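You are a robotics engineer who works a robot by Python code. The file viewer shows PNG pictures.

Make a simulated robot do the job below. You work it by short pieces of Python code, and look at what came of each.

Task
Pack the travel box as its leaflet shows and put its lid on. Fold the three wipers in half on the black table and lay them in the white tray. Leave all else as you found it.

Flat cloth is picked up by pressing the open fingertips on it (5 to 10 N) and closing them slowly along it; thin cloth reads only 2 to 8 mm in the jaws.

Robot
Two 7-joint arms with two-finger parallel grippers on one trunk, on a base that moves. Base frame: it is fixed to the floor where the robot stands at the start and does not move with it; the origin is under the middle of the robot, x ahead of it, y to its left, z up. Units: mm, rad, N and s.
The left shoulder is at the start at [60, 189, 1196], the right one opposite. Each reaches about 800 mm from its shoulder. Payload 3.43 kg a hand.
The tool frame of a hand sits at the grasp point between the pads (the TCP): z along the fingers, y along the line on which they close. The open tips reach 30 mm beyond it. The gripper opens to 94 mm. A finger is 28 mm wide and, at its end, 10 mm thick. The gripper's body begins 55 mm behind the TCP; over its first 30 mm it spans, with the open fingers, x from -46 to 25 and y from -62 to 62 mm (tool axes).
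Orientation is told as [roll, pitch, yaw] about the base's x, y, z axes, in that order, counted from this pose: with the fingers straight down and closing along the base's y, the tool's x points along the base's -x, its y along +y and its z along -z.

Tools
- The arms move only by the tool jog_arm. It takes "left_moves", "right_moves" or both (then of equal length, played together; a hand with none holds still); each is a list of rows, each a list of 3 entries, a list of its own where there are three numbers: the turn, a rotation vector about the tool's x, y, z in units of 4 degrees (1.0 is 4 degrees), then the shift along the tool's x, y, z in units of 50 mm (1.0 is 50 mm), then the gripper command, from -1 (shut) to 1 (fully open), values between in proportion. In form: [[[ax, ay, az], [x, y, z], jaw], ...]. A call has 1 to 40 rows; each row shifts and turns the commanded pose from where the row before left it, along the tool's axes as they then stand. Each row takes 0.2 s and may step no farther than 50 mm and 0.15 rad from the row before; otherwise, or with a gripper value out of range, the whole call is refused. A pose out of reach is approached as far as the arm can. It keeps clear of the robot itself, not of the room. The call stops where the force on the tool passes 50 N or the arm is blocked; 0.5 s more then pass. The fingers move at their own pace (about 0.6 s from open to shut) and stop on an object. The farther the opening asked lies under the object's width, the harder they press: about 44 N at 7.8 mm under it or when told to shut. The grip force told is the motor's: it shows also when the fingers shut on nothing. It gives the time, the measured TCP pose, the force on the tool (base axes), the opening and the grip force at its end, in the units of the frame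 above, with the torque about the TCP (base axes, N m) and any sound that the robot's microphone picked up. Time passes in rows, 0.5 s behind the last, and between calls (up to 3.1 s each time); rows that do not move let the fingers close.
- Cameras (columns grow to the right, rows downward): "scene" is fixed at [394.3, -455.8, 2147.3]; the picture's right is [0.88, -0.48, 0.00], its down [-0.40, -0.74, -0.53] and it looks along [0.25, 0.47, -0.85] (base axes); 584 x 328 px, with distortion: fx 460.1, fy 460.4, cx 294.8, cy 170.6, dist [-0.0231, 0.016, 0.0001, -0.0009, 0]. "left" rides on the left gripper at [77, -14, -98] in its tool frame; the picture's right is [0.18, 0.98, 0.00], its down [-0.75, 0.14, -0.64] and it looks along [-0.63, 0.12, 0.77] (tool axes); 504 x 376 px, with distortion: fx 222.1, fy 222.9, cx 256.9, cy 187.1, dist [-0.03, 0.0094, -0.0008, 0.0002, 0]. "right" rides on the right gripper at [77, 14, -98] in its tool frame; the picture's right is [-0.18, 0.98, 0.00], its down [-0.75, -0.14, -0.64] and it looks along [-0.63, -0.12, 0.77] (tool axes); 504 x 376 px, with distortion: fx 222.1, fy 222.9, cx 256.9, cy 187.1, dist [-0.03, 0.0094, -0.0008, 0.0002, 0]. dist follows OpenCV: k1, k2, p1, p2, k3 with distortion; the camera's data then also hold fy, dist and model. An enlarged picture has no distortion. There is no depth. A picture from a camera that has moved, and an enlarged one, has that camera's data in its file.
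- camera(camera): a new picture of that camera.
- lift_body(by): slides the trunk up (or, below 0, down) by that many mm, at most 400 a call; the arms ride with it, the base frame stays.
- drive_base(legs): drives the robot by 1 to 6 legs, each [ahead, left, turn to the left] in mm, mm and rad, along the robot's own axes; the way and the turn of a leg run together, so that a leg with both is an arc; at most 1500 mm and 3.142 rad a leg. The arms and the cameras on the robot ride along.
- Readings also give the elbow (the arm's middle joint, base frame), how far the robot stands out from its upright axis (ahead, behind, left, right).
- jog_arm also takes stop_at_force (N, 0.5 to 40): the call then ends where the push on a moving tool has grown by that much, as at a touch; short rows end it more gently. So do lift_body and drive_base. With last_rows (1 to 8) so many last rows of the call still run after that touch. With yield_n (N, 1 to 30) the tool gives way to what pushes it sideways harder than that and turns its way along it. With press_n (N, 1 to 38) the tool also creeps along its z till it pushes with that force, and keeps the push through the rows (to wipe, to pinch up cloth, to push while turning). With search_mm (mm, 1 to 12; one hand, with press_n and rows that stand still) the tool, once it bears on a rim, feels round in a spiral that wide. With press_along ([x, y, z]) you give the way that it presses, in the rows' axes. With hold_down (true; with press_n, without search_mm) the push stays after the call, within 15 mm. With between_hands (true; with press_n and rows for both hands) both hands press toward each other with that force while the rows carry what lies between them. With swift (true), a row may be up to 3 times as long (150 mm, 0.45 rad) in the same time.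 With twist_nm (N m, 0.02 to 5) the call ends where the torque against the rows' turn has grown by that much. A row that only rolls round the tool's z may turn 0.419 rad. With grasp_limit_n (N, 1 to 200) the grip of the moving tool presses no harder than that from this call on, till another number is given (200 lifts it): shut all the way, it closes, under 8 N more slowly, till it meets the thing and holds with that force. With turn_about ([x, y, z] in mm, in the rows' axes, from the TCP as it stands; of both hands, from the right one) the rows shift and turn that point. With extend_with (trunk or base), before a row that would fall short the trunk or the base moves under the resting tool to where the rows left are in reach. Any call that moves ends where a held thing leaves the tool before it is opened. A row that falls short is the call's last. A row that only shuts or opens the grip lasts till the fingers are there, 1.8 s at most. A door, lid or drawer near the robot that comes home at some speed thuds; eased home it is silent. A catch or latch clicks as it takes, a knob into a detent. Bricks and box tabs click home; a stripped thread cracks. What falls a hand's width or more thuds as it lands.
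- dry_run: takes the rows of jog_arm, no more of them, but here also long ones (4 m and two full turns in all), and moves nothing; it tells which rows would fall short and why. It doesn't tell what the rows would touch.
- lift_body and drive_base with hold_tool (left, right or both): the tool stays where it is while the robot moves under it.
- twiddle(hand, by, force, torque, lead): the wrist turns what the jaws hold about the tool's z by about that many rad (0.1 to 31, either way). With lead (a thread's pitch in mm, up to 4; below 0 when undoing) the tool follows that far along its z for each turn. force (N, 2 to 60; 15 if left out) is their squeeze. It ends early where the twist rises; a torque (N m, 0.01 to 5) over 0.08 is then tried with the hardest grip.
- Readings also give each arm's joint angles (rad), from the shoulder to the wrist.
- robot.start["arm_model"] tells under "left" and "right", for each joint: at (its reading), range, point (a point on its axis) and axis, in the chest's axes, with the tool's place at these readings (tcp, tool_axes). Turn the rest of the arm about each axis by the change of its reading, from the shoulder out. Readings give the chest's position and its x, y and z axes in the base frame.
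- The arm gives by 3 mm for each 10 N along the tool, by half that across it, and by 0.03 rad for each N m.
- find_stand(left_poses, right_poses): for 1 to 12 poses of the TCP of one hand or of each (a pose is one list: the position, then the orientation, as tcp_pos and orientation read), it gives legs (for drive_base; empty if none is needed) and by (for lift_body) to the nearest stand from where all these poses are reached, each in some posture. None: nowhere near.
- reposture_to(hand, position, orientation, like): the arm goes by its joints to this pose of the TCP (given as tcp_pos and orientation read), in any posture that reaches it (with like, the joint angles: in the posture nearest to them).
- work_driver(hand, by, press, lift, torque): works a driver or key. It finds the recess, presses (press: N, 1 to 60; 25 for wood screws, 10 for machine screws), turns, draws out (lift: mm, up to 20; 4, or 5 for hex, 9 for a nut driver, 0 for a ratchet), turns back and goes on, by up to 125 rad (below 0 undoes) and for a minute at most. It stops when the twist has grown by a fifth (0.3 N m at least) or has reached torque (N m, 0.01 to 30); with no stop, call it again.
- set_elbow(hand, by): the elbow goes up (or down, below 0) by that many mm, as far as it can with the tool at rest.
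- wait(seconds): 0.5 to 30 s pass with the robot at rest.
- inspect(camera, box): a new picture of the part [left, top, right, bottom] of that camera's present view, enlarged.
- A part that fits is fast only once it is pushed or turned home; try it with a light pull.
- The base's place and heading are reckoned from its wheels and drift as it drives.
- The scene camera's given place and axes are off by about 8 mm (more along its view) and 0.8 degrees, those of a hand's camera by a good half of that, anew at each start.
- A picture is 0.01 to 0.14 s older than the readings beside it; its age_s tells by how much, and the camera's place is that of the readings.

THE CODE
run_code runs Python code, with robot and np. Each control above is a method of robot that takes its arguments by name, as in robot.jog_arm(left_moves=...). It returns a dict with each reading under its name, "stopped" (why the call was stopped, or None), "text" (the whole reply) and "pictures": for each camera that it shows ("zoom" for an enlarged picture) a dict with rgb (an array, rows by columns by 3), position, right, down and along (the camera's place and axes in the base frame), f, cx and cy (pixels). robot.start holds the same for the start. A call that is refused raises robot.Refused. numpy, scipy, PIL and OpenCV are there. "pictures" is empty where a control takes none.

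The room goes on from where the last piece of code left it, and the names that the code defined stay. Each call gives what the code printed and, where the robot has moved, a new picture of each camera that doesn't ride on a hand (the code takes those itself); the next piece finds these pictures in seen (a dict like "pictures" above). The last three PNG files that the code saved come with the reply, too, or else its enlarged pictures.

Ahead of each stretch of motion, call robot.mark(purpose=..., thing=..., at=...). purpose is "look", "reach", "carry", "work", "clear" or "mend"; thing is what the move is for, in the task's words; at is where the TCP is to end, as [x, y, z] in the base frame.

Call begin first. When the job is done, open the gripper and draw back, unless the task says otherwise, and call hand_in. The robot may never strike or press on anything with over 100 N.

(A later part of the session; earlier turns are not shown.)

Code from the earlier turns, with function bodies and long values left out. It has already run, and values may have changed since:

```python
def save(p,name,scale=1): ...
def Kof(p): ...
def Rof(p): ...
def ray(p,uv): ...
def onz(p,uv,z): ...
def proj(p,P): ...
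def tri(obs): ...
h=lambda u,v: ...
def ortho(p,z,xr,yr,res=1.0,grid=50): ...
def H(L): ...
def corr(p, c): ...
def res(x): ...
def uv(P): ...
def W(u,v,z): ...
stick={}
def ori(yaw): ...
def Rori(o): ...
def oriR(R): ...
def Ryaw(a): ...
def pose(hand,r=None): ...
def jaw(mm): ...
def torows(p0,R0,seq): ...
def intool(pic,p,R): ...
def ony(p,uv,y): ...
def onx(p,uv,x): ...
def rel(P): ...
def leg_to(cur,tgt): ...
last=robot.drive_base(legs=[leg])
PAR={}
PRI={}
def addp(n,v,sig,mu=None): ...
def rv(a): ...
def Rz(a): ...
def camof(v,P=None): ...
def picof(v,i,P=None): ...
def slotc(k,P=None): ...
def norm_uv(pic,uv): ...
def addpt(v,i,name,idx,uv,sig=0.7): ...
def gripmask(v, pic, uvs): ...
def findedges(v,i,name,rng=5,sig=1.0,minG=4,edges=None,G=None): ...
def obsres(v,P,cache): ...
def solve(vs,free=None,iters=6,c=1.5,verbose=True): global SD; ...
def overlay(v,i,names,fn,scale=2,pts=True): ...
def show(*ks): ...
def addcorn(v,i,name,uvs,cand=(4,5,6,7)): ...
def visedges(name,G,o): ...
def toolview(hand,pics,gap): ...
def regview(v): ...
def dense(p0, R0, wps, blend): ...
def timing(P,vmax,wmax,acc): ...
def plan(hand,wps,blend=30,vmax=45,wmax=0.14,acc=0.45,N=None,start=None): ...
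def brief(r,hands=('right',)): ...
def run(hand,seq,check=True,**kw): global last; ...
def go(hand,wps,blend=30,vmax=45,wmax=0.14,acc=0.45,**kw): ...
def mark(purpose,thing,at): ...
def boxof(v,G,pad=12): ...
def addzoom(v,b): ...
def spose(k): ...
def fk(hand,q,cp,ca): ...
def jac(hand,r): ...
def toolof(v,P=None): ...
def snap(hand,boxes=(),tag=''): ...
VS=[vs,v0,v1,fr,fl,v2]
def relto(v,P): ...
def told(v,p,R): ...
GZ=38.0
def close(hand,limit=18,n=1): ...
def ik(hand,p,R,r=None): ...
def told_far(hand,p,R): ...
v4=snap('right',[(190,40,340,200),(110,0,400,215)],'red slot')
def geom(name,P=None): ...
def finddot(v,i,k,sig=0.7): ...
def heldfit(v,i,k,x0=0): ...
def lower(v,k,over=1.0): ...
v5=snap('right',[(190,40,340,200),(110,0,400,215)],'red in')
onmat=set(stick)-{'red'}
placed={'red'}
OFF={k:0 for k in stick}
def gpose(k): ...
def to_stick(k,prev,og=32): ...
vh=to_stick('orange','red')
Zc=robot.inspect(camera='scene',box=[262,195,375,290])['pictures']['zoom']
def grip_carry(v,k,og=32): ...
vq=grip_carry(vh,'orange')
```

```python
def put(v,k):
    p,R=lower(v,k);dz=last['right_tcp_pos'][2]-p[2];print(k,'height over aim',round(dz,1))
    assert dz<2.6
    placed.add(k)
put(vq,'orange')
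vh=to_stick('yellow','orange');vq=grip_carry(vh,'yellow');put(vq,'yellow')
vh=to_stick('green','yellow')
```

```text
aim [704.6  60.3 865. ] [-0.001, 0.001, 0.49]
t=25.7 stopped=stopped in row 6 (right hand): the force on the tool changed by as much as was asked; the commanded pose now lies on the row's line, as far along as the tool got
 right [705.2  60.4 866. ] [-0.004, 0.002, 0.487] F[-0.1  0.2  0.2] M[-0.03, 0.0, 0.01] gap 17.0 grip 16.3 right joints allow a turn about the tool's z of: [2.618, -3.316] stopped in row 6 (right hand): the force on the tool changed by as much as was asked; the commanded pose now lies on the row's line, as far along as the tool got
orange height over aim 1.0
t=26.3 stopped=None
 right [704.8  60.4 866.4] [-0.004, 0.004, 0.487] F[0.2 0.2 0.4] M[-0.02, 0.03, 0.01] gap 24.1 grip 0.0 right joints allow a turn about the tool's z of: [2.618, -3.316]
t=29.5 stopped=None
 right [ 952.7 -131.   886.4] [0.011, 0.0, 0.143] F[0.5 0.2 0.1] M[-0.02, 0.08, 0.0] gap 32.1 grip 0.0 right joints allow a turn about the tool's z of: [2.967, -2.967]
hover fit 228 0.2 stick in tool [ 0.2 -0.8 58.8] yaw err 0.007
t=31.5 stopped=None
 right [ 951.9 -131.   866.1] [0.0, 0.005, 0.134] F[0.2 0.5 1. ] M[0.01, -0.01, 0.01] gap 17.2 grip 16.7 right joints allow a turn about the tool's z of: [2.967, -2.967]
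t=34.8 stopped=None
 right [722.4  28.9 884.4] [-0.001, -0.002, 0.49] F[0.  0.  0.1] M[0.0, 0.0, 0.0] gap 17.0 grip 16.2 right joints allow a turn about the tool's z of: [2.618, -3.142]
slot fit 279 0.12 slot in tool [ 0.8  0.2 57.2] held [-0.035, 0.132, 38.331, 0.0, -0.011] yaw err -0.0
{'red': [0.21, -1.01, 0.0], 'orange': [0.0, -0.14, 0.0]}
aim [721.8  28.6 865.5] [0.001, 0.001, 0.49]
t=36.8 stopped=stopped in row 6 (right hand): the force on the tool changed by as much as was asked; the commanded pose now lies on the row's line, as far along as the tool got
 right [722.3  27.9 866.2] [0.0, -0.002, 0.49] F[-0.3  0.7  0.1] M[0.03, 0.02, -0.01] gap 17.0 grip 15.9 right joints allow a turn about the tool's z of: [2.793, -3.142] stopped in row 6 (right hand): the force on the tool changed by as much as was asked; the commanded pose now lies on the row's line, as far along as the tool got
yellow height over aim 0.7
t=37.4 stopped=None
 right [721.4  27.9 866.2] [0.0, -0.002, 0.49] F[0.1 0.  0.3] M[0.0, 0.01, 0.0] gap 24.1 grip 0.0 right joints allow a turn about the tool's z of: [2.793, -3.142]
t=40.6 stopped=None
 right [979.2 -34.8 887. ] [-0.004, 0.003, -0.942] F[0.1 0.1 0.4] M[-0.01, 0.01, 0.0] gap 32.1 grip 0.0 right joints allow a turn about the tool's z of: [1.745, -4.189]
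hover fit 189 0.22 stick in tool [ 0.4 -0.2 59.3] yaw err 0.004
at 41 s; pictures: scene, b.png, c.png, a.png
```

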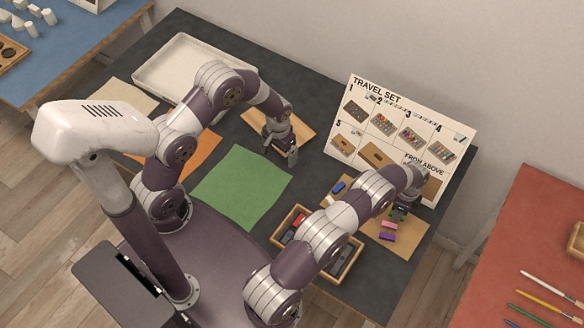

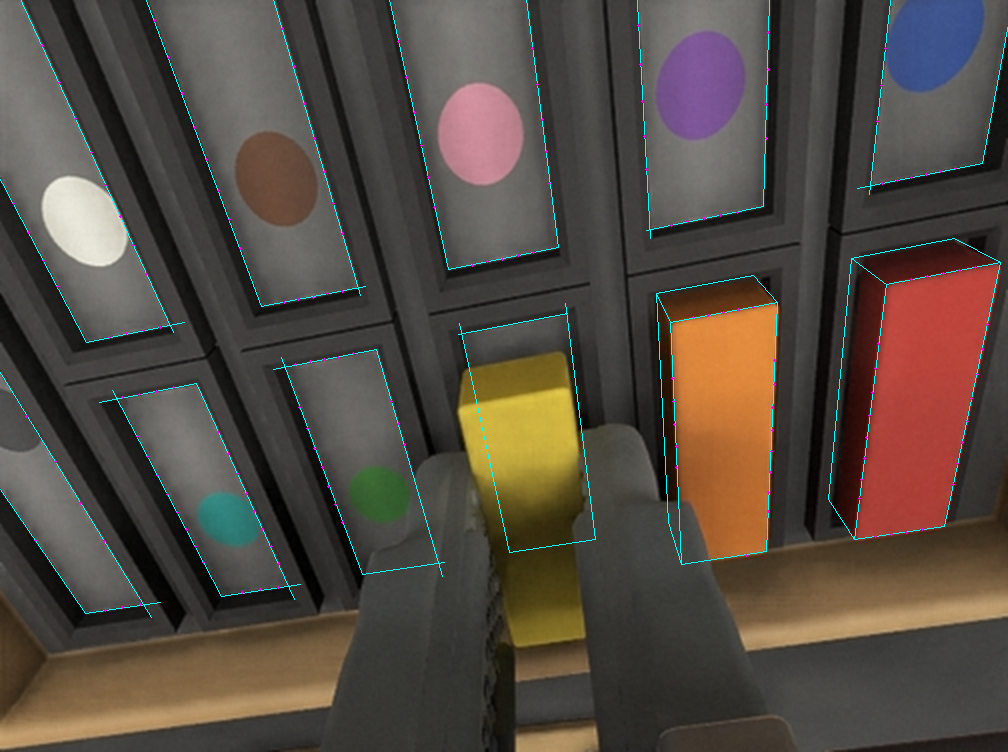

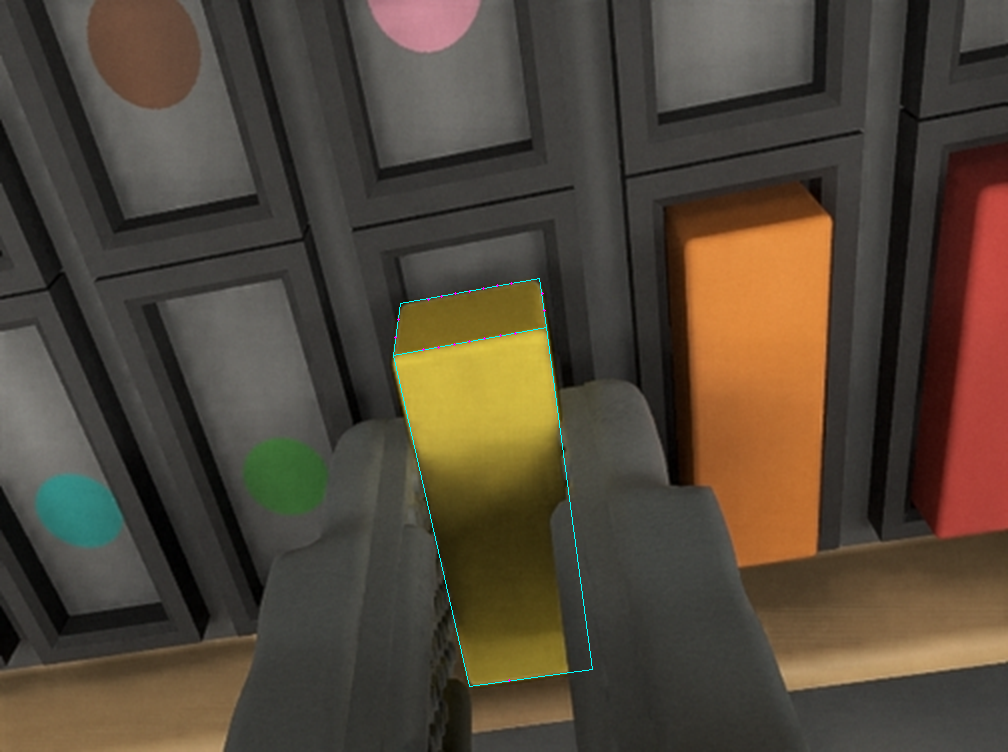

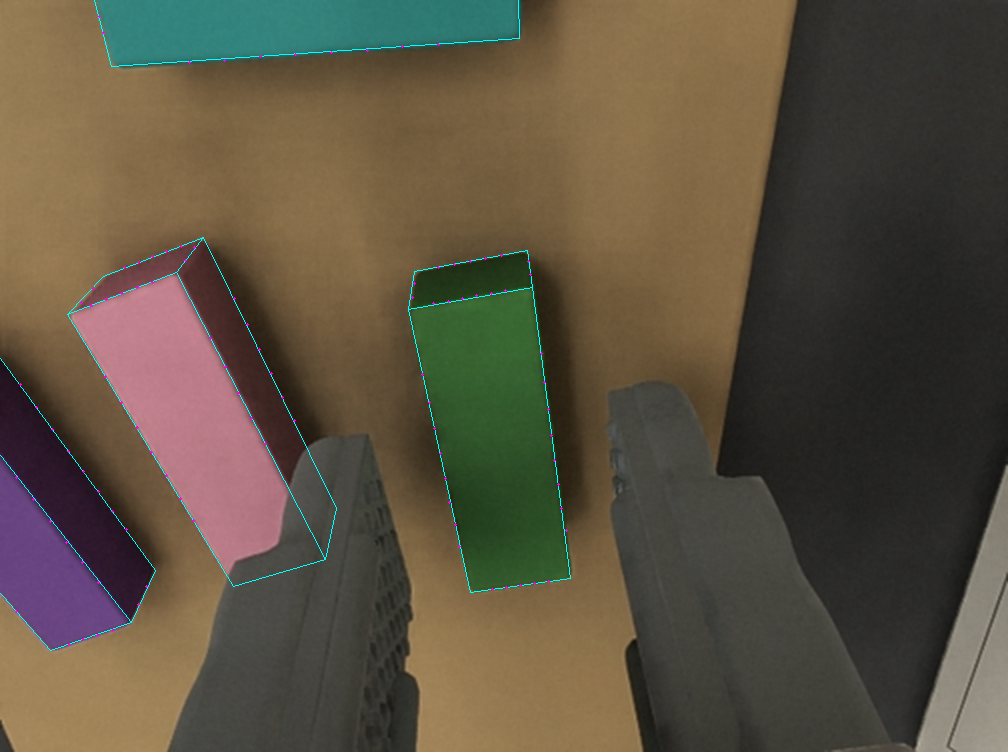

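```python
vq=grip_carry(vh,'green');put(vq,'green')
vh=to_stick('teal','green');vq=grip_carry(vh,'teal');put(vq,'teal')
vh=to_stick('blue','teal')
def clearance(k,off,og):
    c,a=spose(k);Rk=Rz(a);out={}
    for kk in onmat-{k}:
        G=geom('s:'+kk)[:4];pts=np.concatenate([G[i]+np.linspace(0,1,200)[:,None]*(G[(i+1)%4]-G[i]) for i in range(4)]);q=(pts-c)@Rk
        d=np.hypot(np.maximum(np.abs(q[:,0]-off)-14,0),np.maximum(np.abs(q[:,1])-og/2-10.5,0)).min()
        if d<15: out[kk]=round(d,1)
    return out
for k in ['blue','purple','pink','white']: print(k,clearance(k,0,32),clearance(k,0,28))
for off in (0,4,8,10,12,14): print('brown',off,clearance('brown',off,24),clearance('brown',off,28))
```

```text
t=42.5 stopped=None
 right [978.7 -34.4 866.8] [0.002, 0.004, -0.952] F[0.3 0.5 2.5] M[0.03, 0.07, -0.01] gap 17.2 grip 15.8 right joints allow a turn about the tool's z of: [1.745, -4.189]
t=45.8 stopped=None
 right [738.6  -3.9 884.7] [-0.004, 0.004, 0.498] F[-0.1  0.   0.1] M[0.0, -0.01, 0.0] gap 17.0 grip 16.0 right joints allow a turn about the tool's z of: [2.793, -3.142]
slot fit 222 0.12 slot in tool [-0.7  1.1 57.5] held [-0.233, 0.177, 38.83, 0.0, -0.012] yaw err 0.006
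{'red': [0.21, -1.02, 0.0], 'yellow': [-0.42, -0.76, 0.0], 'orange': [0.02, -0.12, 0.0]}
aim [738.5  -3.1 866.1] [-0.0, 0.001, 0.492]
t=47.8 stopped=stopped in row 6 (right hand): the force on the tool changed by as much as was asked; the commanded pose now lies on the row's line, as far along as the tool got
 right [738.8  -2.9 866.7] [0.002, -0.002, 0.487] F[0.  0.2 0.2] M[-0.03, 0.0, 0.0] gap 17.0 grip 15.5 right joints allow a turn about the tool's z of: [5.76, -3.142] stopped in row 6 (right hand): the force on the tool changed by as much as was asked; the commanded pose now lies on the row's line, as far along as the tool got
green height over aim 0.6
t=48.4 stopped=None
 right [738.5  -3.1 866.3] [0.002, -0.002, 0.487] F[0.  0.  0.3] M[0.0, 0.01, 0.0] gap 24.1 grip 0.1 right joints allow a turn about the tool's z of: [5.76, -3.142]
t=50.5 stopped=None
 right [929.3  11.  887.6] [0.004, 0.005, 0.508] F[0.3 0.  0.2] M[0.01, 0.03, 0.0] gap 32.1 grip 0.1 right joints allow a turn about the tool's z of: [2.967, -2.793]
hover fit 248 0.18 stick in tool [-0.4 -0.3 59.8] yaw err 0.001
t=52.7 stopped=None
 right [930.   11.3 865.9] [0.002, 0.0, 0.508] F[-0.1 -0.3  0.5] M[0.01, -0.02, -0.01] gap 17.0 grip 16.8 right joints allow a turn about the tool's z of: [2.967, -2.793]
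t=54.7 stopped=None
 right [755.6 -34.8 885. ] [0.0, 0.0, 0.49] F[0.3 0.  0.3] M[0.0, 0.05, -0.01] gap 17.0 grip 16.6 right joints allow a turn about the tool's z of: [2.967, -2.967]
slot fit 154 0.11 slot in tool [ 0.   0.6 57.7] held [0.22, 0.146, 38.213, 0.0, -0.007] yaw err -0.001
{'red': [0.22, -1.02, 0.0], 'yellow': [-0.39, -0.78, 0.0], 'green': [0.01, -0.25, 0.0], 'orange': [0.03, -0.13, 0.0]}
aim [755.7 -34.4 865.5] [0.001, 0.001, 0.491]
t=56.7 stopped=stopped in row 6 (right hand): the force on the tool changed by as much as was asked; the commanded pose now lies on the row's line, as far along as the tool got
 right [756.  -34.2 865.9] [0.0, 0.0, 0.49] F[-0.1 -0.2  0.1] M[0.03, -0.01, 0.0] gap 17.0 grip 16.5 right joints allow a turn about the tool's z of: [2.967, -2.967] stopped in row 6 (right hand): the force on the tool changed by as much as was asked; the commanded pose now lies on the row's line, as far along as the tool got
teal height over aim 0.4
t=57.2 stopped=None
 right [755.5 -34.3 866.1] [0.0, 0.002, 0.49] F[0.  0.  0.4] M[0.01, 0.0, -0.01] gap 24.1 grip 0.0 right joints allow a turn about the tool's z of: [2.967, -2.967]
t=59.6 stopped=None
 right [862.  138.1 887.4] [0.003, 0.005, 0.288] F[ 0.  -0.1  0.1] M[0.0, 0.0, 0.01] gap 32.1 grip 0.0 right joints allow a turn about the tool's z of: [2.443, -3.316]
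hover fit 192 0.2 stick in tool [-0.6  0.  59.5] yaw err 0.001
blue {} {}
purple {'pink': np.float64(4.1)} {'pink': np.float64(6.1)}
pink {'purple': np.float64(4.1)} {'purple': np.float64(6.1)}
white {'blue': np.float64(6.2)} {'blue': np.float64(7.1)}
brown 0 {'black': np.float64(0.0)} {'black': np.float64(0.0)}
brown 4 {'black': np.float64(0.0)} {'black': np.float64(0.0)}
brown 8 {'black': np.float64(0.0)} {'black': np.float64(0.0)}
brown 10 {'black': np.float64(0.6)} {'black': np.float64(0.0)}
brown 12 {'black': np.float64(2.3)} {'black': np.float64(1.3)}
brown 14 {'black': np.float64(4.0)} {'black': np.float64(3.0)}
at 60 s; pictures: scene, b.png, c.png, a.png
```

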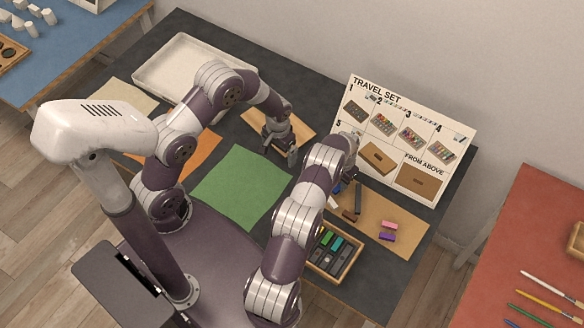

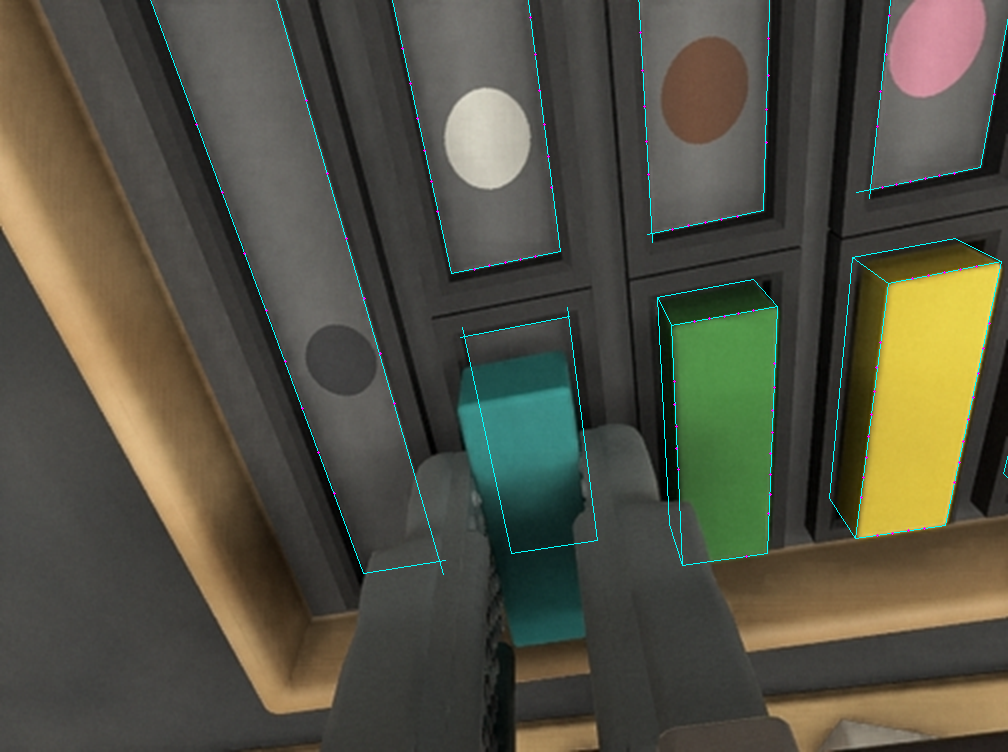

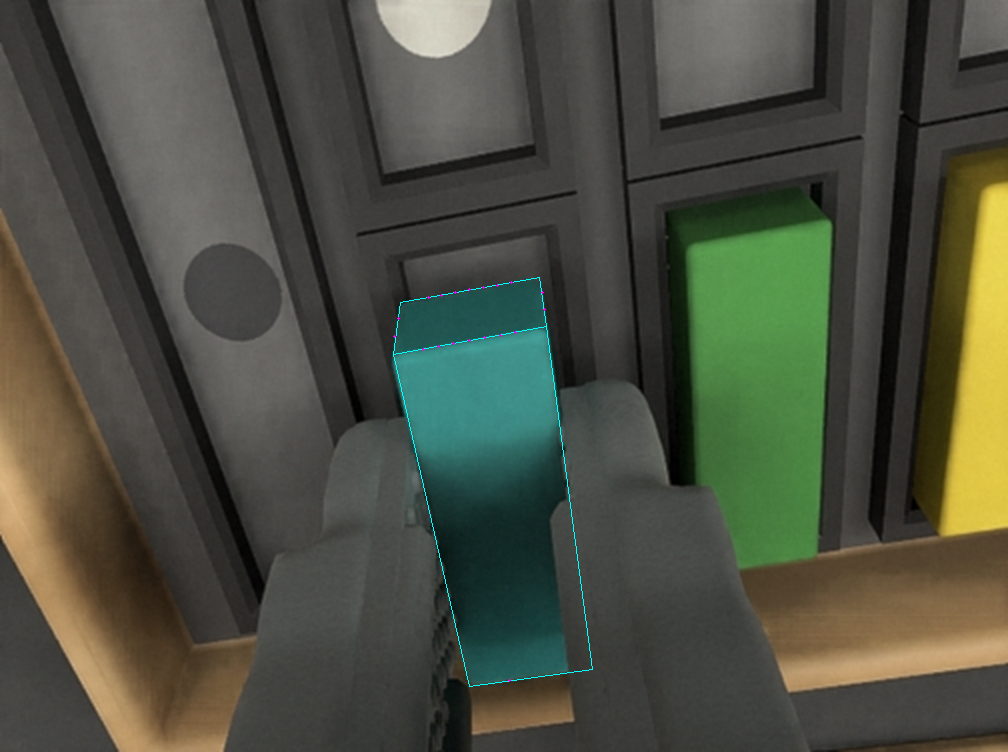

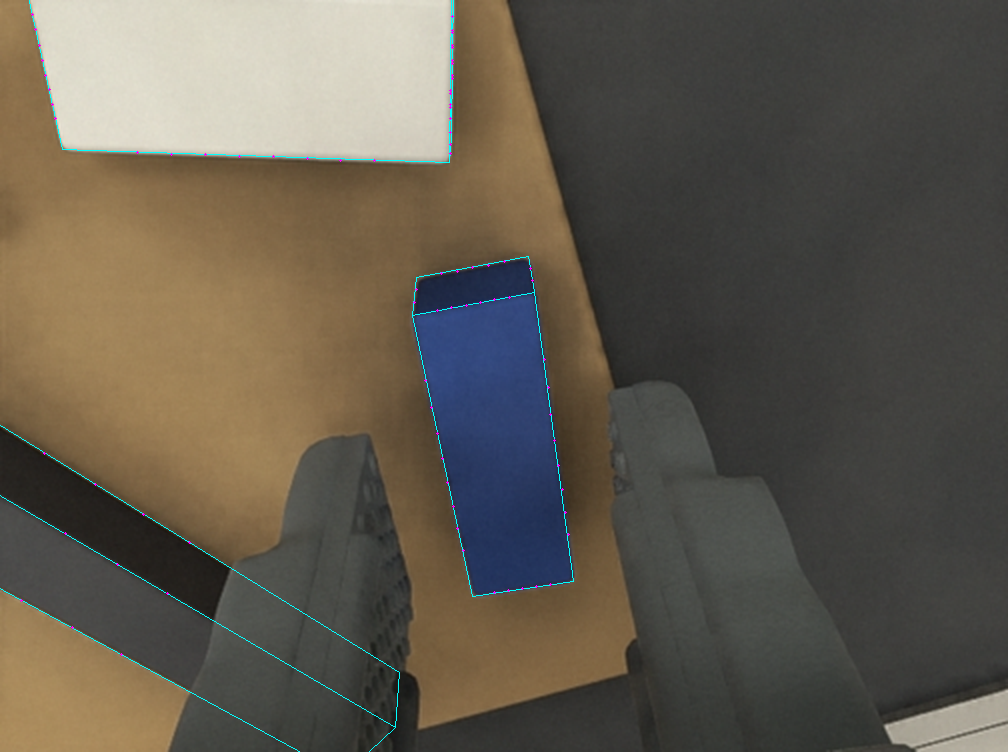

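```python
vq=grip_carry(vh,'blue')
```

```text
t=61.6 stopped=None
 right [862.6 139.2 866.7] [-0.002, -0.001, 0.288] F[ 0.  -0.3  0.4] M[0.01, 0.01, 0.0] gap 17.2 grip 16.2 right joints allow a turn about the tool's z of: [2.443, -3.316]
t=64.1 stopped=None
 right [633.1  62.  885.8] [0.002, 0.003, 0.489] F[0.3 0.  0.2] M[0.02, 0.04, 0.0] gap 17.0 grip 16.4 right joints allow a turn about the tool's z of: [5.236, -6.283]
slot fit 142 0.1 slot in tool [-0.2 -0.3 58.8] held [0.266, 0.097, 38.77, 0.002, -0.007] yaw err -0.003
{'red': [0.21, -1.02, 0.0], 'teal': [0.0, 0.0, 0.0], 'yellow': [-0.39, -0.81, 0.0], 'green': [0.01, -0.27, 0.0], 'orange': [0.03, -0.13, 0.0]}
at 64 s; pictures: scene, b.png, c.png
```

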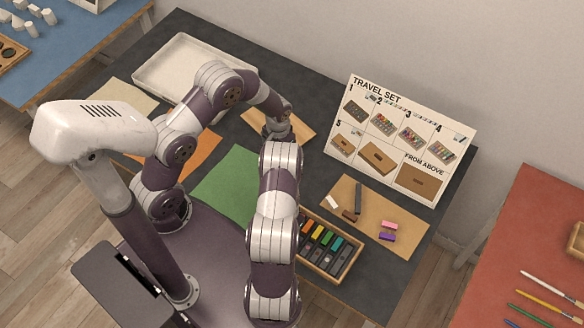

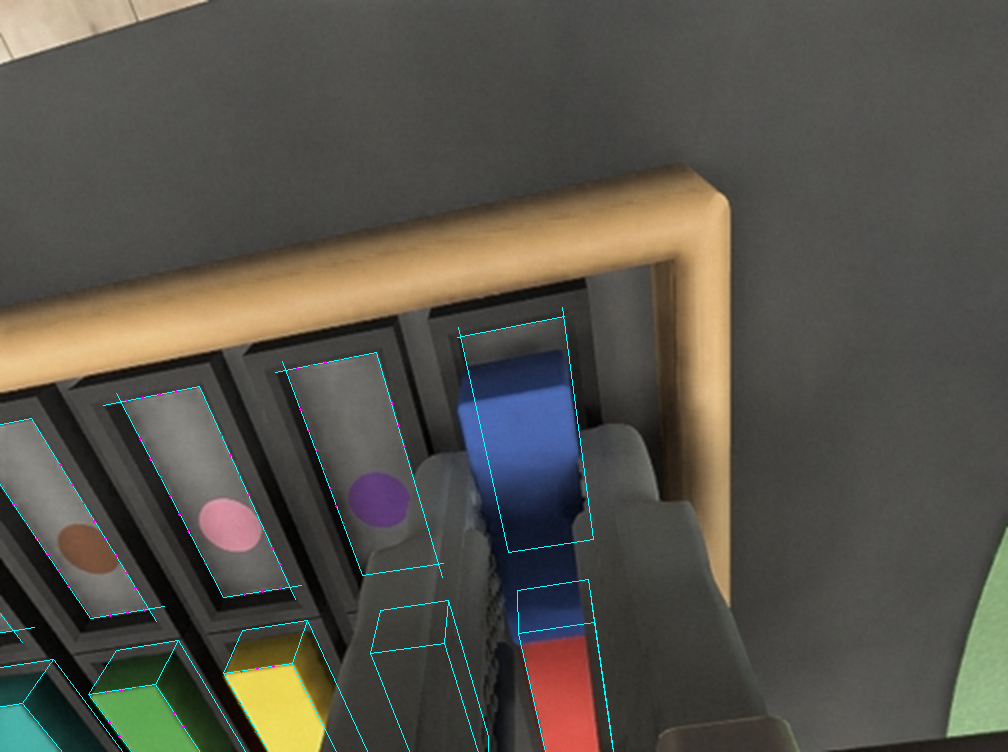

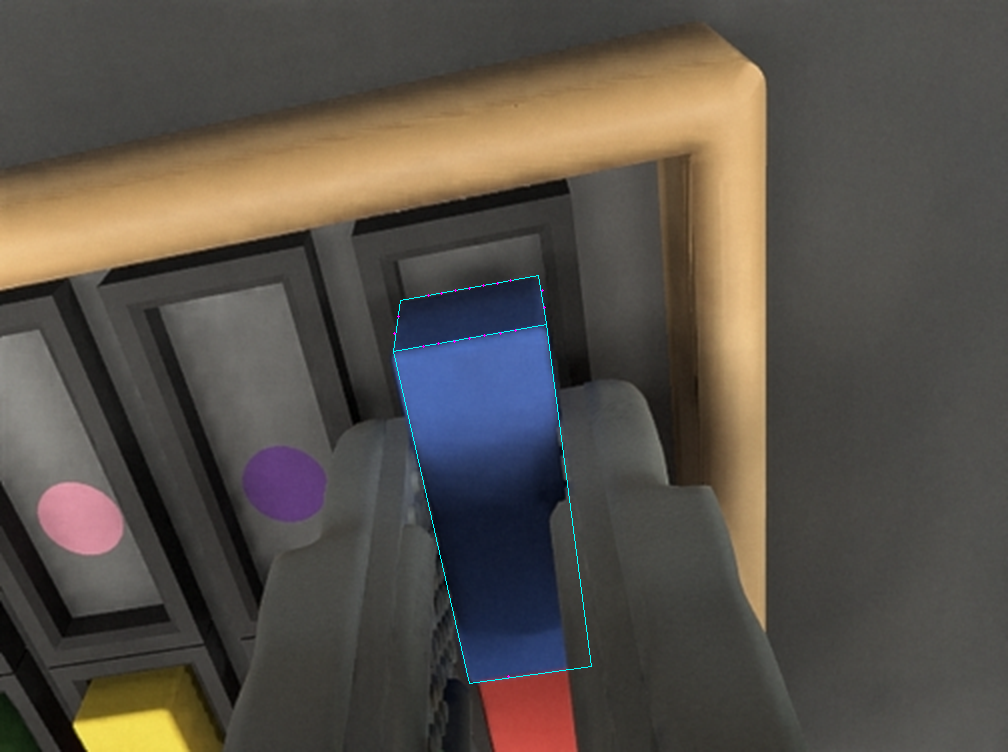

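```python
put(vq,'blue')
vh=to_stick('purple','blue',28);vq=grip_carry(vh,'purple',28);put(vq,'purple')
vh=to_stick('pink','purple',30);vq=grip_carry(vh,'pink',30);put(vq,'pink')
OFF['brown']=13.5
vh=to_stick('brown','pink',24)
print(clearance('brown',13.5,24))
```

```text
aim [633.4  61.9 865.8] [0.0, -0.0, 0.492]
t=66.0 stopped=stopped in row 6 (right hand): the force on the tool changed by as much as was asked; the commanded pose now lies on the row's line, as far along as the tool got
 right [634.2  61.6 866.3] [0.0, -0.002, 0.494] F[-0.2  0.3 -0.1] M[0.03, 0.02, -0.02] gap 17.0 grip 16.0 right joints allow a turn about the tool's z of: [5.236, -6.283] stopped in row 6 (right hand): the force on the tool changed by as much as was asked; the commanded pose now lies on the row's line, as far along as the tool got
blue height over aim 0.5
t=66.7 stopped=None
 right [633.5  61.4 865.6] [-0.002, 0.0, 0.494] F[0.4 0.  0.4] M[0.01, 0.05, 0.0] gap 24.1 grip 0.2 right joints allow a turn about the tool's z of: [5.236, -6.283]
t=69.8 stopped=None
 right [909.4 -83.2 889. ] [0.004, 0.002, -0.744] F[ 0.3 -0.1  0.3] M[0.01, 0.04, 0.0] gap 28.1 grip 0.0 right joints allow a turn about the tool's z of: [1.92, -3.84]
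hover fit 109 0.27 stick in tool [ 0.4 -0.4 61.2] yaw err 0.001
t=72.4 stopped=None
 right [909.2 -81.6 865.8] [0.0, 0.004, -0.744] F[ 0.3 -0.2  0.4] M[0.01, 0.01, -0.02] gap 17.0 grip 16.4 right joints allow a turn about the tool's z of: [1.92, -3.84]
t=76.1 stopped=None
 right [650.6  30.3 885.1] [-0.003, 0.002, 0.489] F[0.  0.  0.2] M[0.02, 0.0, -0.01] gap 17.0 grip 16.7 right joints allow a turn about the tool's z of: [5.411, -6.283]
slot fit 154 0.11 slot in tool [ 0.2  0.5 58.4] held [0.263, 0.095, 37.967, 0.0, -0.005] yaw err -0.003
{'red': [0.21, -1.03, 0.0], 'teal': [0.01, -0.44, 0.0], 'blue': [-0.12, -0.48, 0.0], 'yellow': [-0.39, -0.82, 0.0], 'green': [0.03, -0.3, 0.0], 'orange': [0.02, -0.15, 0.0]}
aim [650.5  30.5 864.7] [-0.0, 0.001, 0.492]
t=77.5 stopped=stopped in row 5 (right hand): the force on the tool changed by as much as was asked; the commanded pose now lies on the row's line, as far along as the tool got
 right [650.9  29.4 871.9] [0.002, -0.004, 0.498] F[-0.2  0.3  0.4] M[0.01, 0.02, -0.02] gap 17.0 grip 16.1 right joints allow a turn about the tool's z of: [5.411, -6.283] stopped in row 5 (right hand): the force on the tool changed by as much as was asked; the commanded pose now lies on the row's line, as far along as the tool got
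purple height over aim 7.2
Traceback (most recent call last):
  File "code28", line 3, in <module>
    vh=to_stick('purple','blue',28);vq=grip_carry(vh,'purple',28);put(vq,'purple')
                                                                  ~~~^^^^^^^^^^^^^
  File "code25", line 4, in put
    assert dz<2.6
           ^^^^^^
AssertionError
at 78 s; pictures: scene, a.png, b.png, c.png
```

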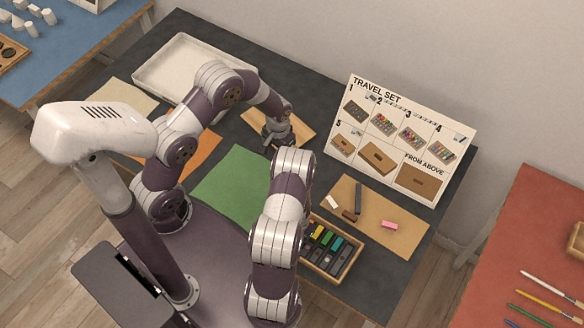

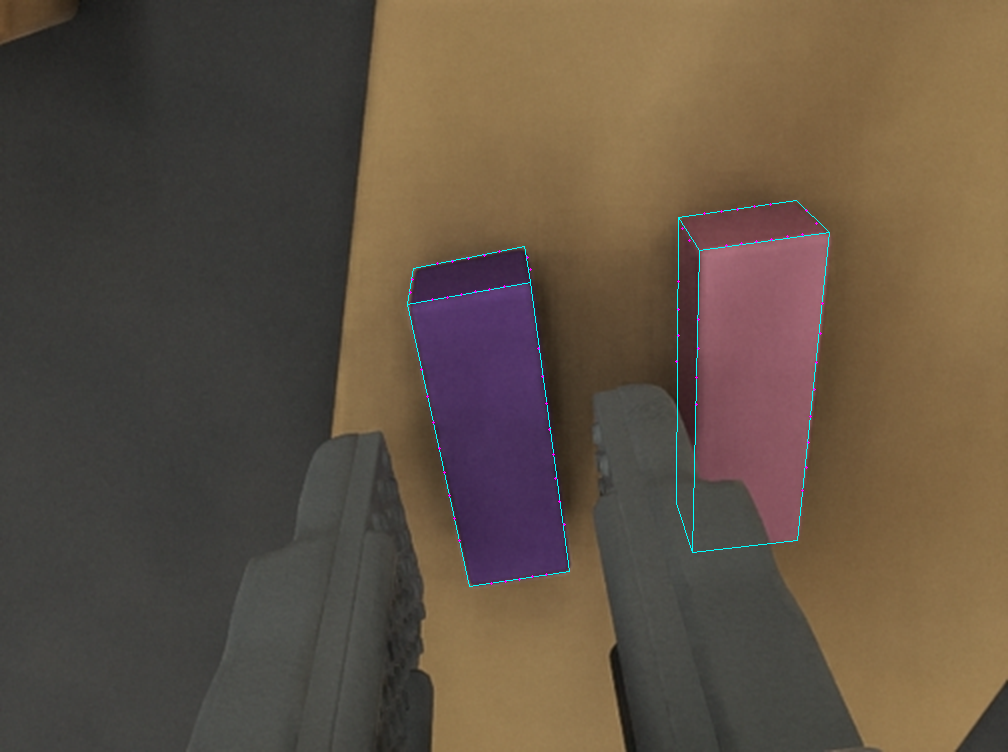

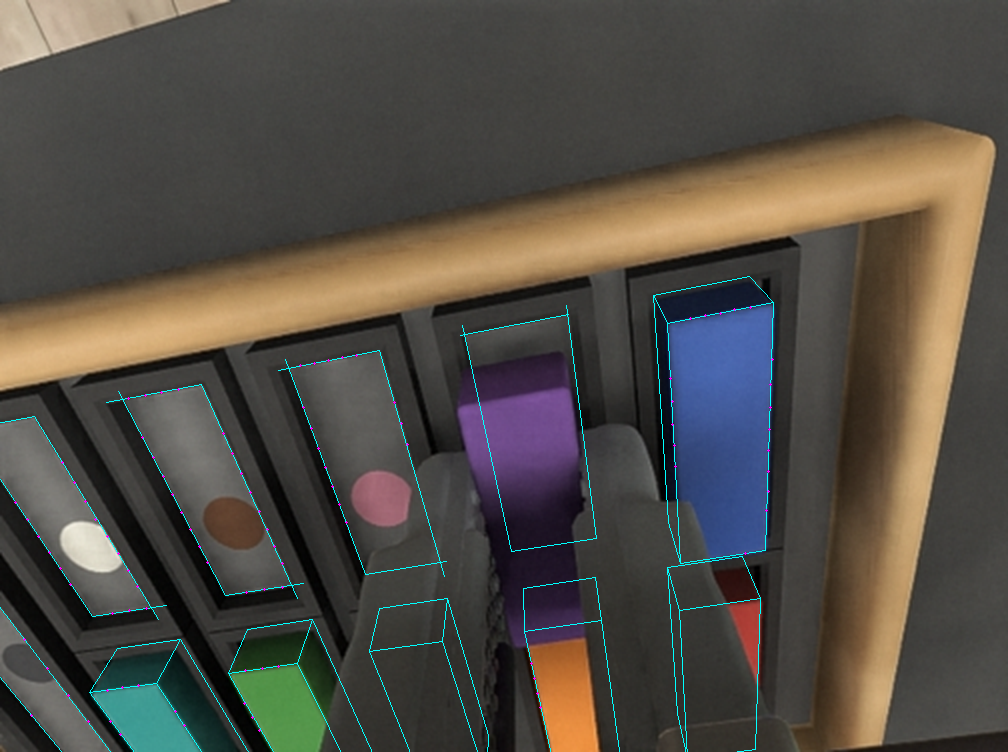

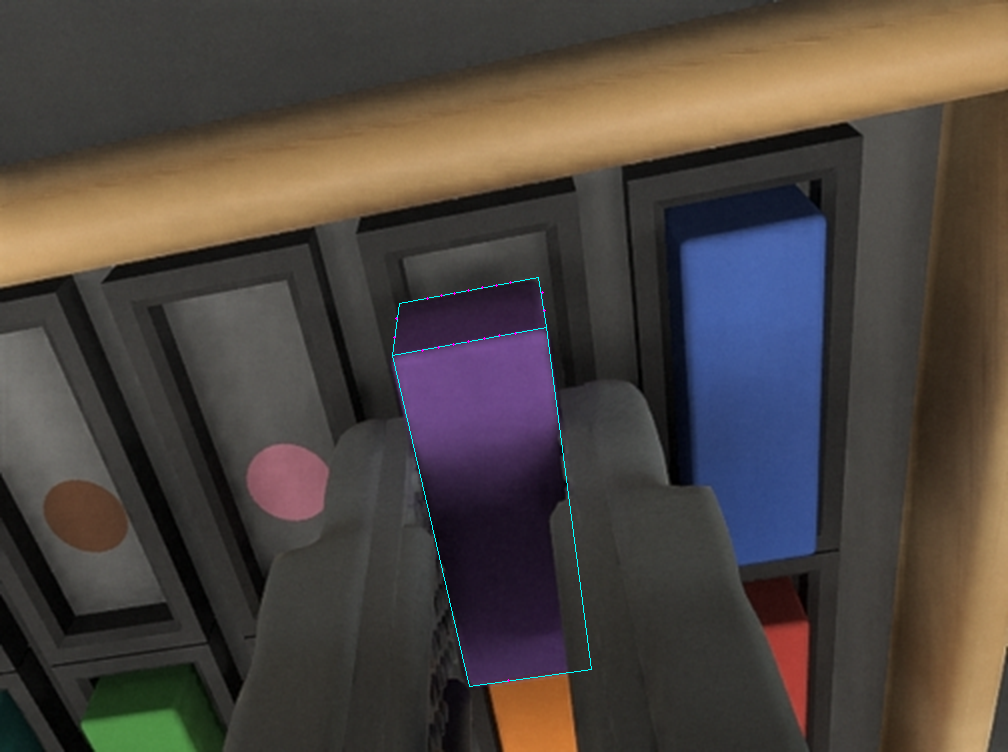

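```python
def slotview(k,tag=''):
    v=snap('right',[(190,40,340,200) if k!='black' else (160,0,370,215),(110,0,400,215)],k+tag);PRI[v['id']][1][:3]=1.0
    free=[kk for kk in stick if kk not in placed and kk!=k]
    for rng in (5,3,2):
        for kk in free: findedges(v,2,'c:'+kk,rng,minG=3)
        for kk in placed: findedges(v,2,'in:'+kk,rng,edges=[(4,5),(5,6),(6,7),(4,7)])
        solve([v],free=[v['id']],iters=3,verbose=False)
    t=heldfit(v,1,k,OFF[k]);r=obsres(v,PAR,{})
    print('slot fit',len(r),np.median(np.abs(r)).round(2),'slot in tool',relto(v,slotc(k)),'held',PAR['h:'+k].round(3).tolist(),'yaw err',round(oriR(toolof(v)[1])[2]-PAR['box'][2],3))
    overlay(v,2,['c:'+kk for kk in free+[k]]+['in:'+kk for kk in placed],'b.png');save(v['pics'][1],'c.png',2);return v
vq2=slotview('purple',' stuck')
```

```text
slot fit 78 0.08 slot in tool [ 0.1  1.  45.1] held [0.466, -0.037, 37.64, 0.0, -0.002] yaw err 0.006
at 78 s; pictures: b.png, c.png
```

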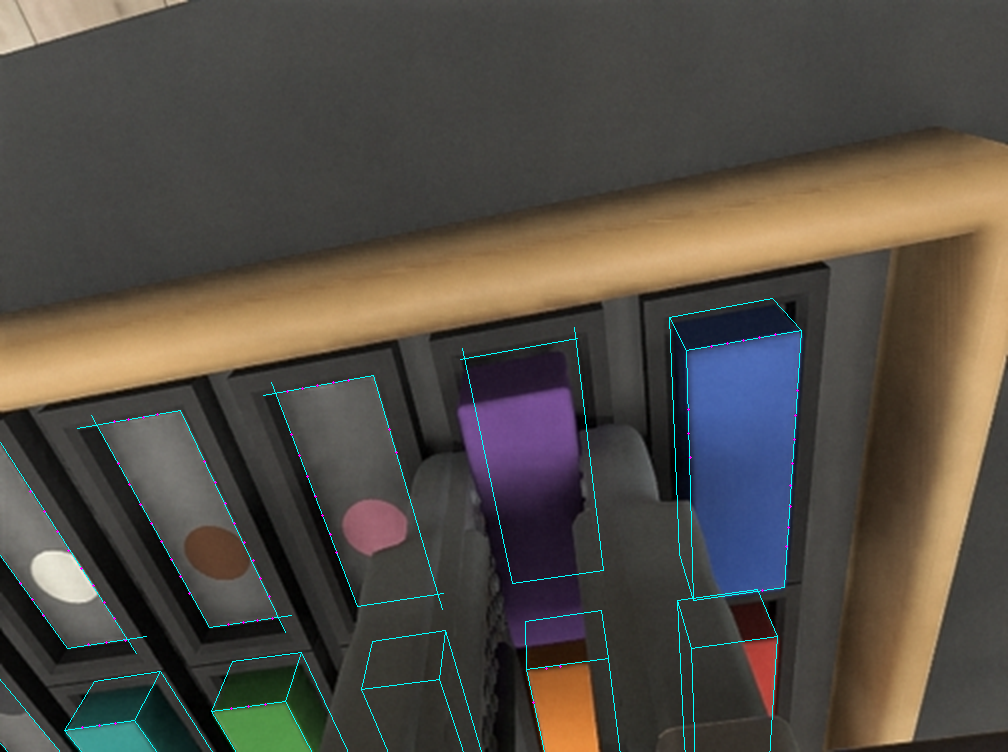

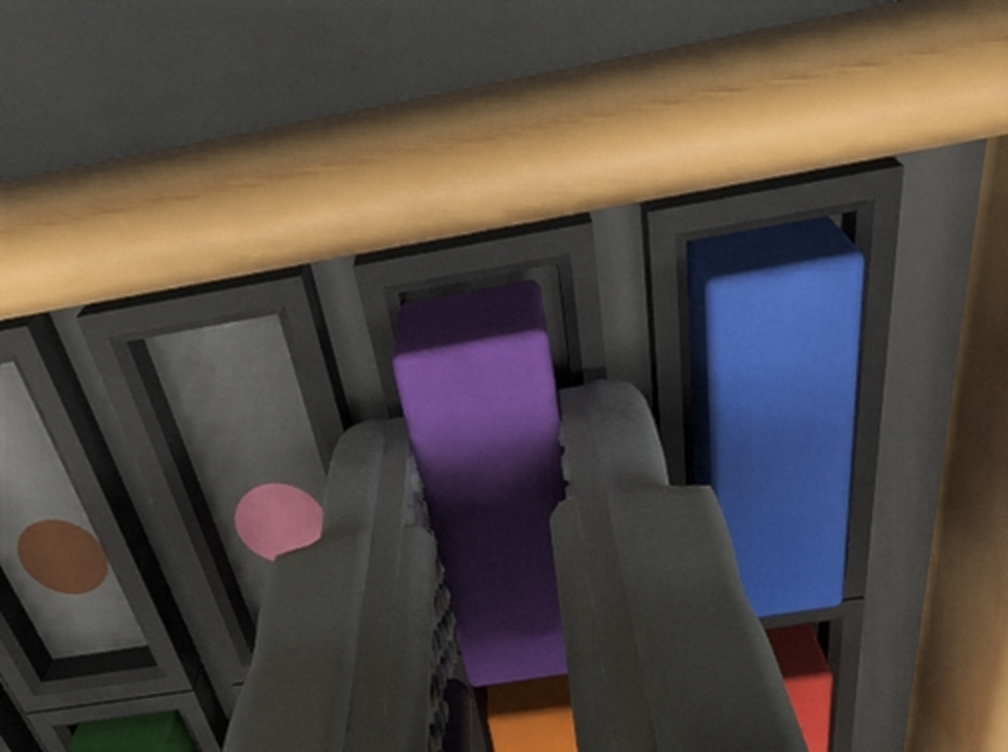

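```python
p0,R0_=pose('right');hs=PAR['h:purple'];Rt=Ryaw(PAR['box'][2])
p,R=told(vq2,slotc('purple')-Rt@hs[:3]+Rt[:,1]*0.3,Rt);print(p)
mark('mend','purple stick',p)
run('right',[(np.r_[p[:2],p0[2]+0.5],R,-1),(p+[0,0,5],R,-1),(p+[0,0,2],R,-1),(p+[0,0,0.5],R,-1),(p+[0,0,-1],R,-1)],stop_at_force=4)
print(last['right_tcp_pos'][2]-p[2])
vq2=slotview('purple',' in')
```

```text
[650.6  30.9 864.4]
t=79.2 stopped=stopped in row 5 (right hand): the force on the tool changed by as much as was asked; the commanded pose now lies on the row's line, as far along as the tool got
 right [650.4  31.2 865.9] [0.002, -0.002, 0.489] F[0.1 0.  0.1] M[0.01, 0.01, 0.0] gap 17.0 grip 17.2 right joints allow a turn about the tool's z of: [5.411, -6.283] stopped in row 5 (right hand): the force on the tool changed by as much as was asked; the commanded pose now lies on the row's line, as far along as the tool got
1.4606591664750113
slot fit 75 0.08 slot in tool [ 0.5 -0.7 39. ] held [-0.336, -0.102, 38.442, 0.002, -0.019] yaw err -0.003
at 79 s; pictures: scene, b.png, c.png
```

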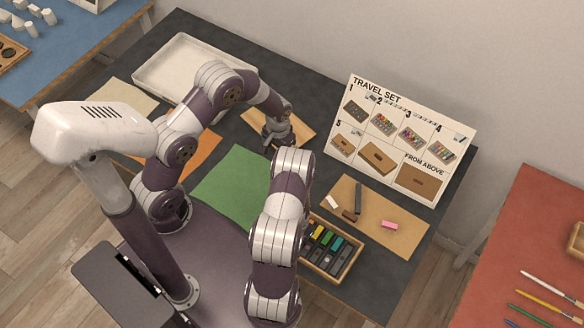

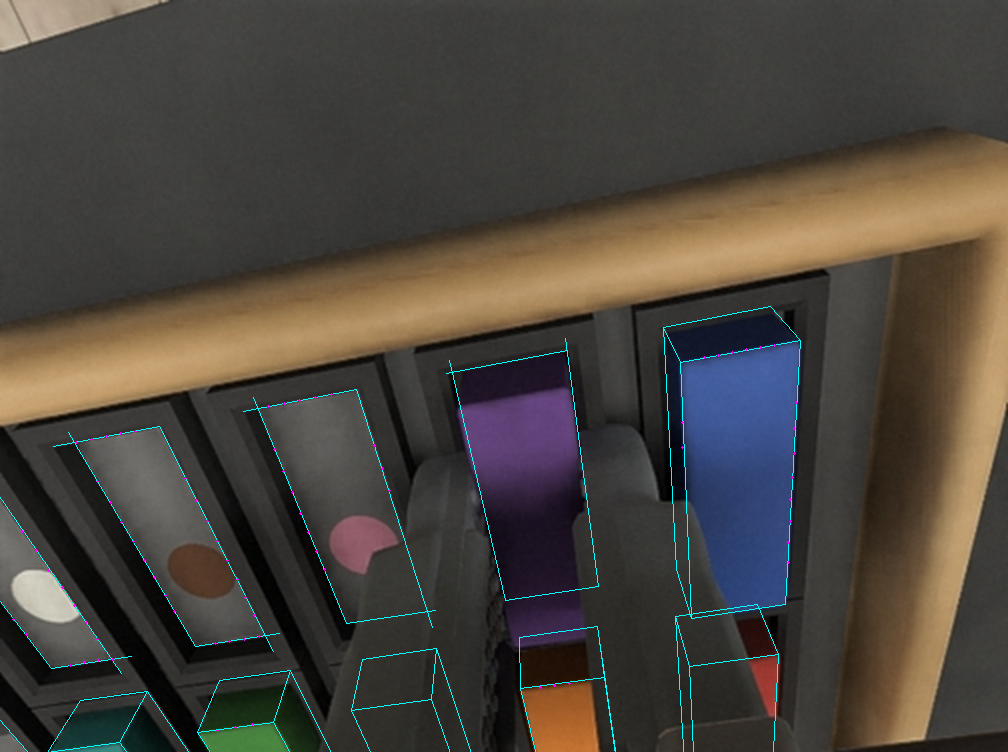

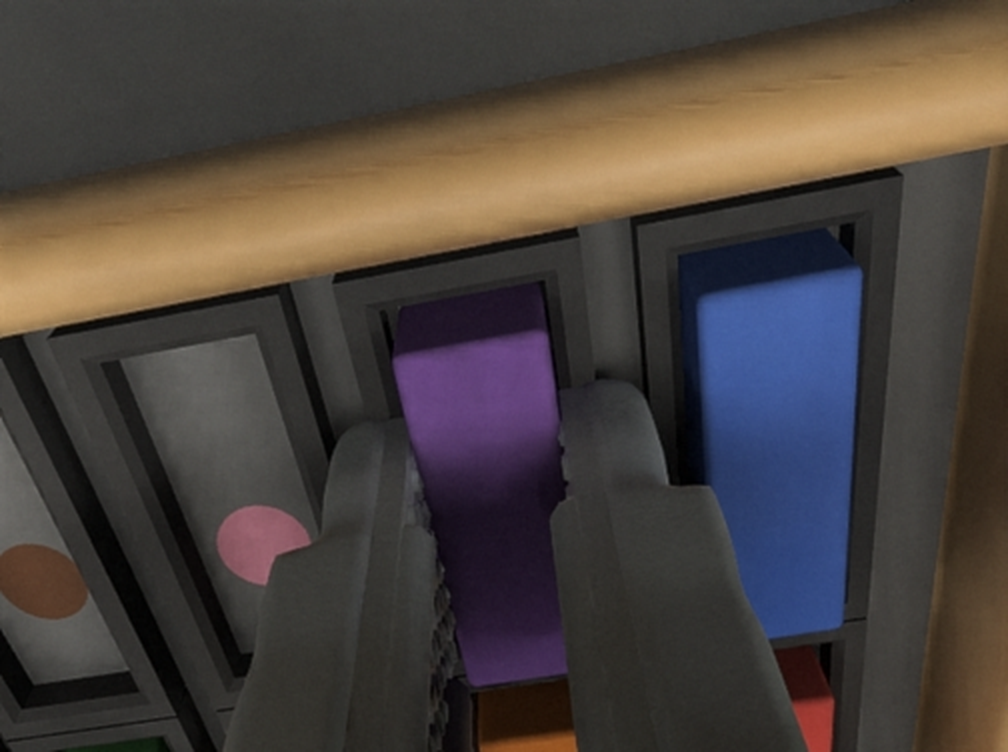

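```python
placed.add('purple')
def lower(v,k,over=1.0):
    hs=PAR['h:'+k];Rt=Ryaw(PAR['box'][2])
    p,R=told(v,slotc(k)-Rt@hs[:3]+Rt[:,1]*0.5,Rt);print('aim',p,np.round(oriR(R),3).tolist())
    p0,_=pose('right');hh=p0[2]-p[2]
    seq=[(p+[0,0,max(hh-5,12)],R,-1),(p+[0,0,11],R,-1),(p+[0,0,7],R,-1),(p+[0,0,3.5],R,-1),(p+[0,0,1],R,-1),(p+[0,0,-over],R,-1)]
    run('right',seq,stop_at_force=4)
    return p,R
vh=to_stick('pink','purple',30);vq=grip_carry(vh,'pink',30);put(vq,'pink')
OFF['brown']=13.5
vh=to_stick('brown','pink',24)
print(clearance('brown',13.5,24))
```

```text
t=79.7 stopped=None
 right [650.7  31.3 865.8] [-0.004, 0.005, 0.489] F[0.1 0.3 2.1] M[0.02, 0.02, 0.0] gap 24.1 grip 0.0 right joints allow a turn about the tool's z of: [5.411, -6.283]
t=82.9 stopped=None
 right [936.7 -54.2 888.4] [0.002, 0.003, -0.789] F[0.3 0.  0.2] M[0.01, 0.02, -0.01] gap 30.0 grip 0.0 right joints allow a turn about the tool's z of: [1.92, -4.014]
hover fit 58 0.26 stick in tool [ 0.4  0.8 61.1] yaw err -0.0
t=85.0 stopped=None
 right [936.8 -52.4 865.4] [0.0, -0.002, -0.788] F[ 0.2 -0.1  0.4] M[-0.02, 0.0, -0.01] gap 17.0 grip 16.9 right joints allow a turn about the tool's z of: [1.92, -4.014]
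t=88.1 stopped=None
 right [666.8  -0.9 885.8] [0.004, 0.0, 0.487] F[ 0.   0.4 -0.5] M[-0.02, 0.01, 0.0] gap 17.0 grip 16.6 right joints allow a turn about the tool's z of: [5.585, -6.109]
slot fit 163 0.1 slot in tool [ 0.1 -0.4 59.3] held [-0.599, 0.102, 37.79, -0.001, -0.004] yaw err -0.004
{'red': [0.23, -1.03, 0.0], 'teal': [0.0, -0.49, 0.0], 'purple': [0.17, 0.67, 0.0], 'blue': [-0.14, -0.51, 0.01], 'yellow': [-0.41, -0.83, 0.0], 'green': [0.02, -0.3, 0.0], 'orange': [0.02, -0.15, 0.0]}
aim [666.1  -1.  864.3] [0.0, 0.001, 0.491]
t=90.1 stopped=stopped in row 6 (right hand): the force on the tool changed by as much as was asked; the commanded pose now lies on the row's line, as far along as the tool got
 right [666.9  -1.8 865.5] [0.004, 0.002, 0.496] F[ 0.1 -0.1  0. ] M[0.02, 0.0, -0.01] gap 17.0 grip 16.6 right joints allow a turn about the tool's z of: [5.585, -6.109] stopped in row 6 (right hand): the force on the tool changed by as much as was asked; the commanded pose now lies on the row's line, as far along as the tool got
pink height over aim 1.2
t=90.6 stopped=None
 right [666.7  -1.1 865.5] [0.004, 0.003, 0.496] F[ 0.5 -0.9  2.1] M[-0.03, -0.06, -0.02] gap 24.1 grip 0.3 right joints allow a turn about the tool's z of: [5.585, -6.109]
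t=94.1 stopped=None
 right [835.7  43.7 887.7] [0.0, 0.007, 2.026] F[0.1 0.  0.4] M[0.01, 0.01, 0.0] gap 24.1 grip 0.1 right joints allow a turn about the tool's z of: [4.363, -1.571]
hover fit 159 0.19 stick in tool [12.6  0.4 59.9] yaw err -0.001
{'black': np.float64(3.7)}
at 94 s; pictures: scene, b.png, c.png, a.png
```

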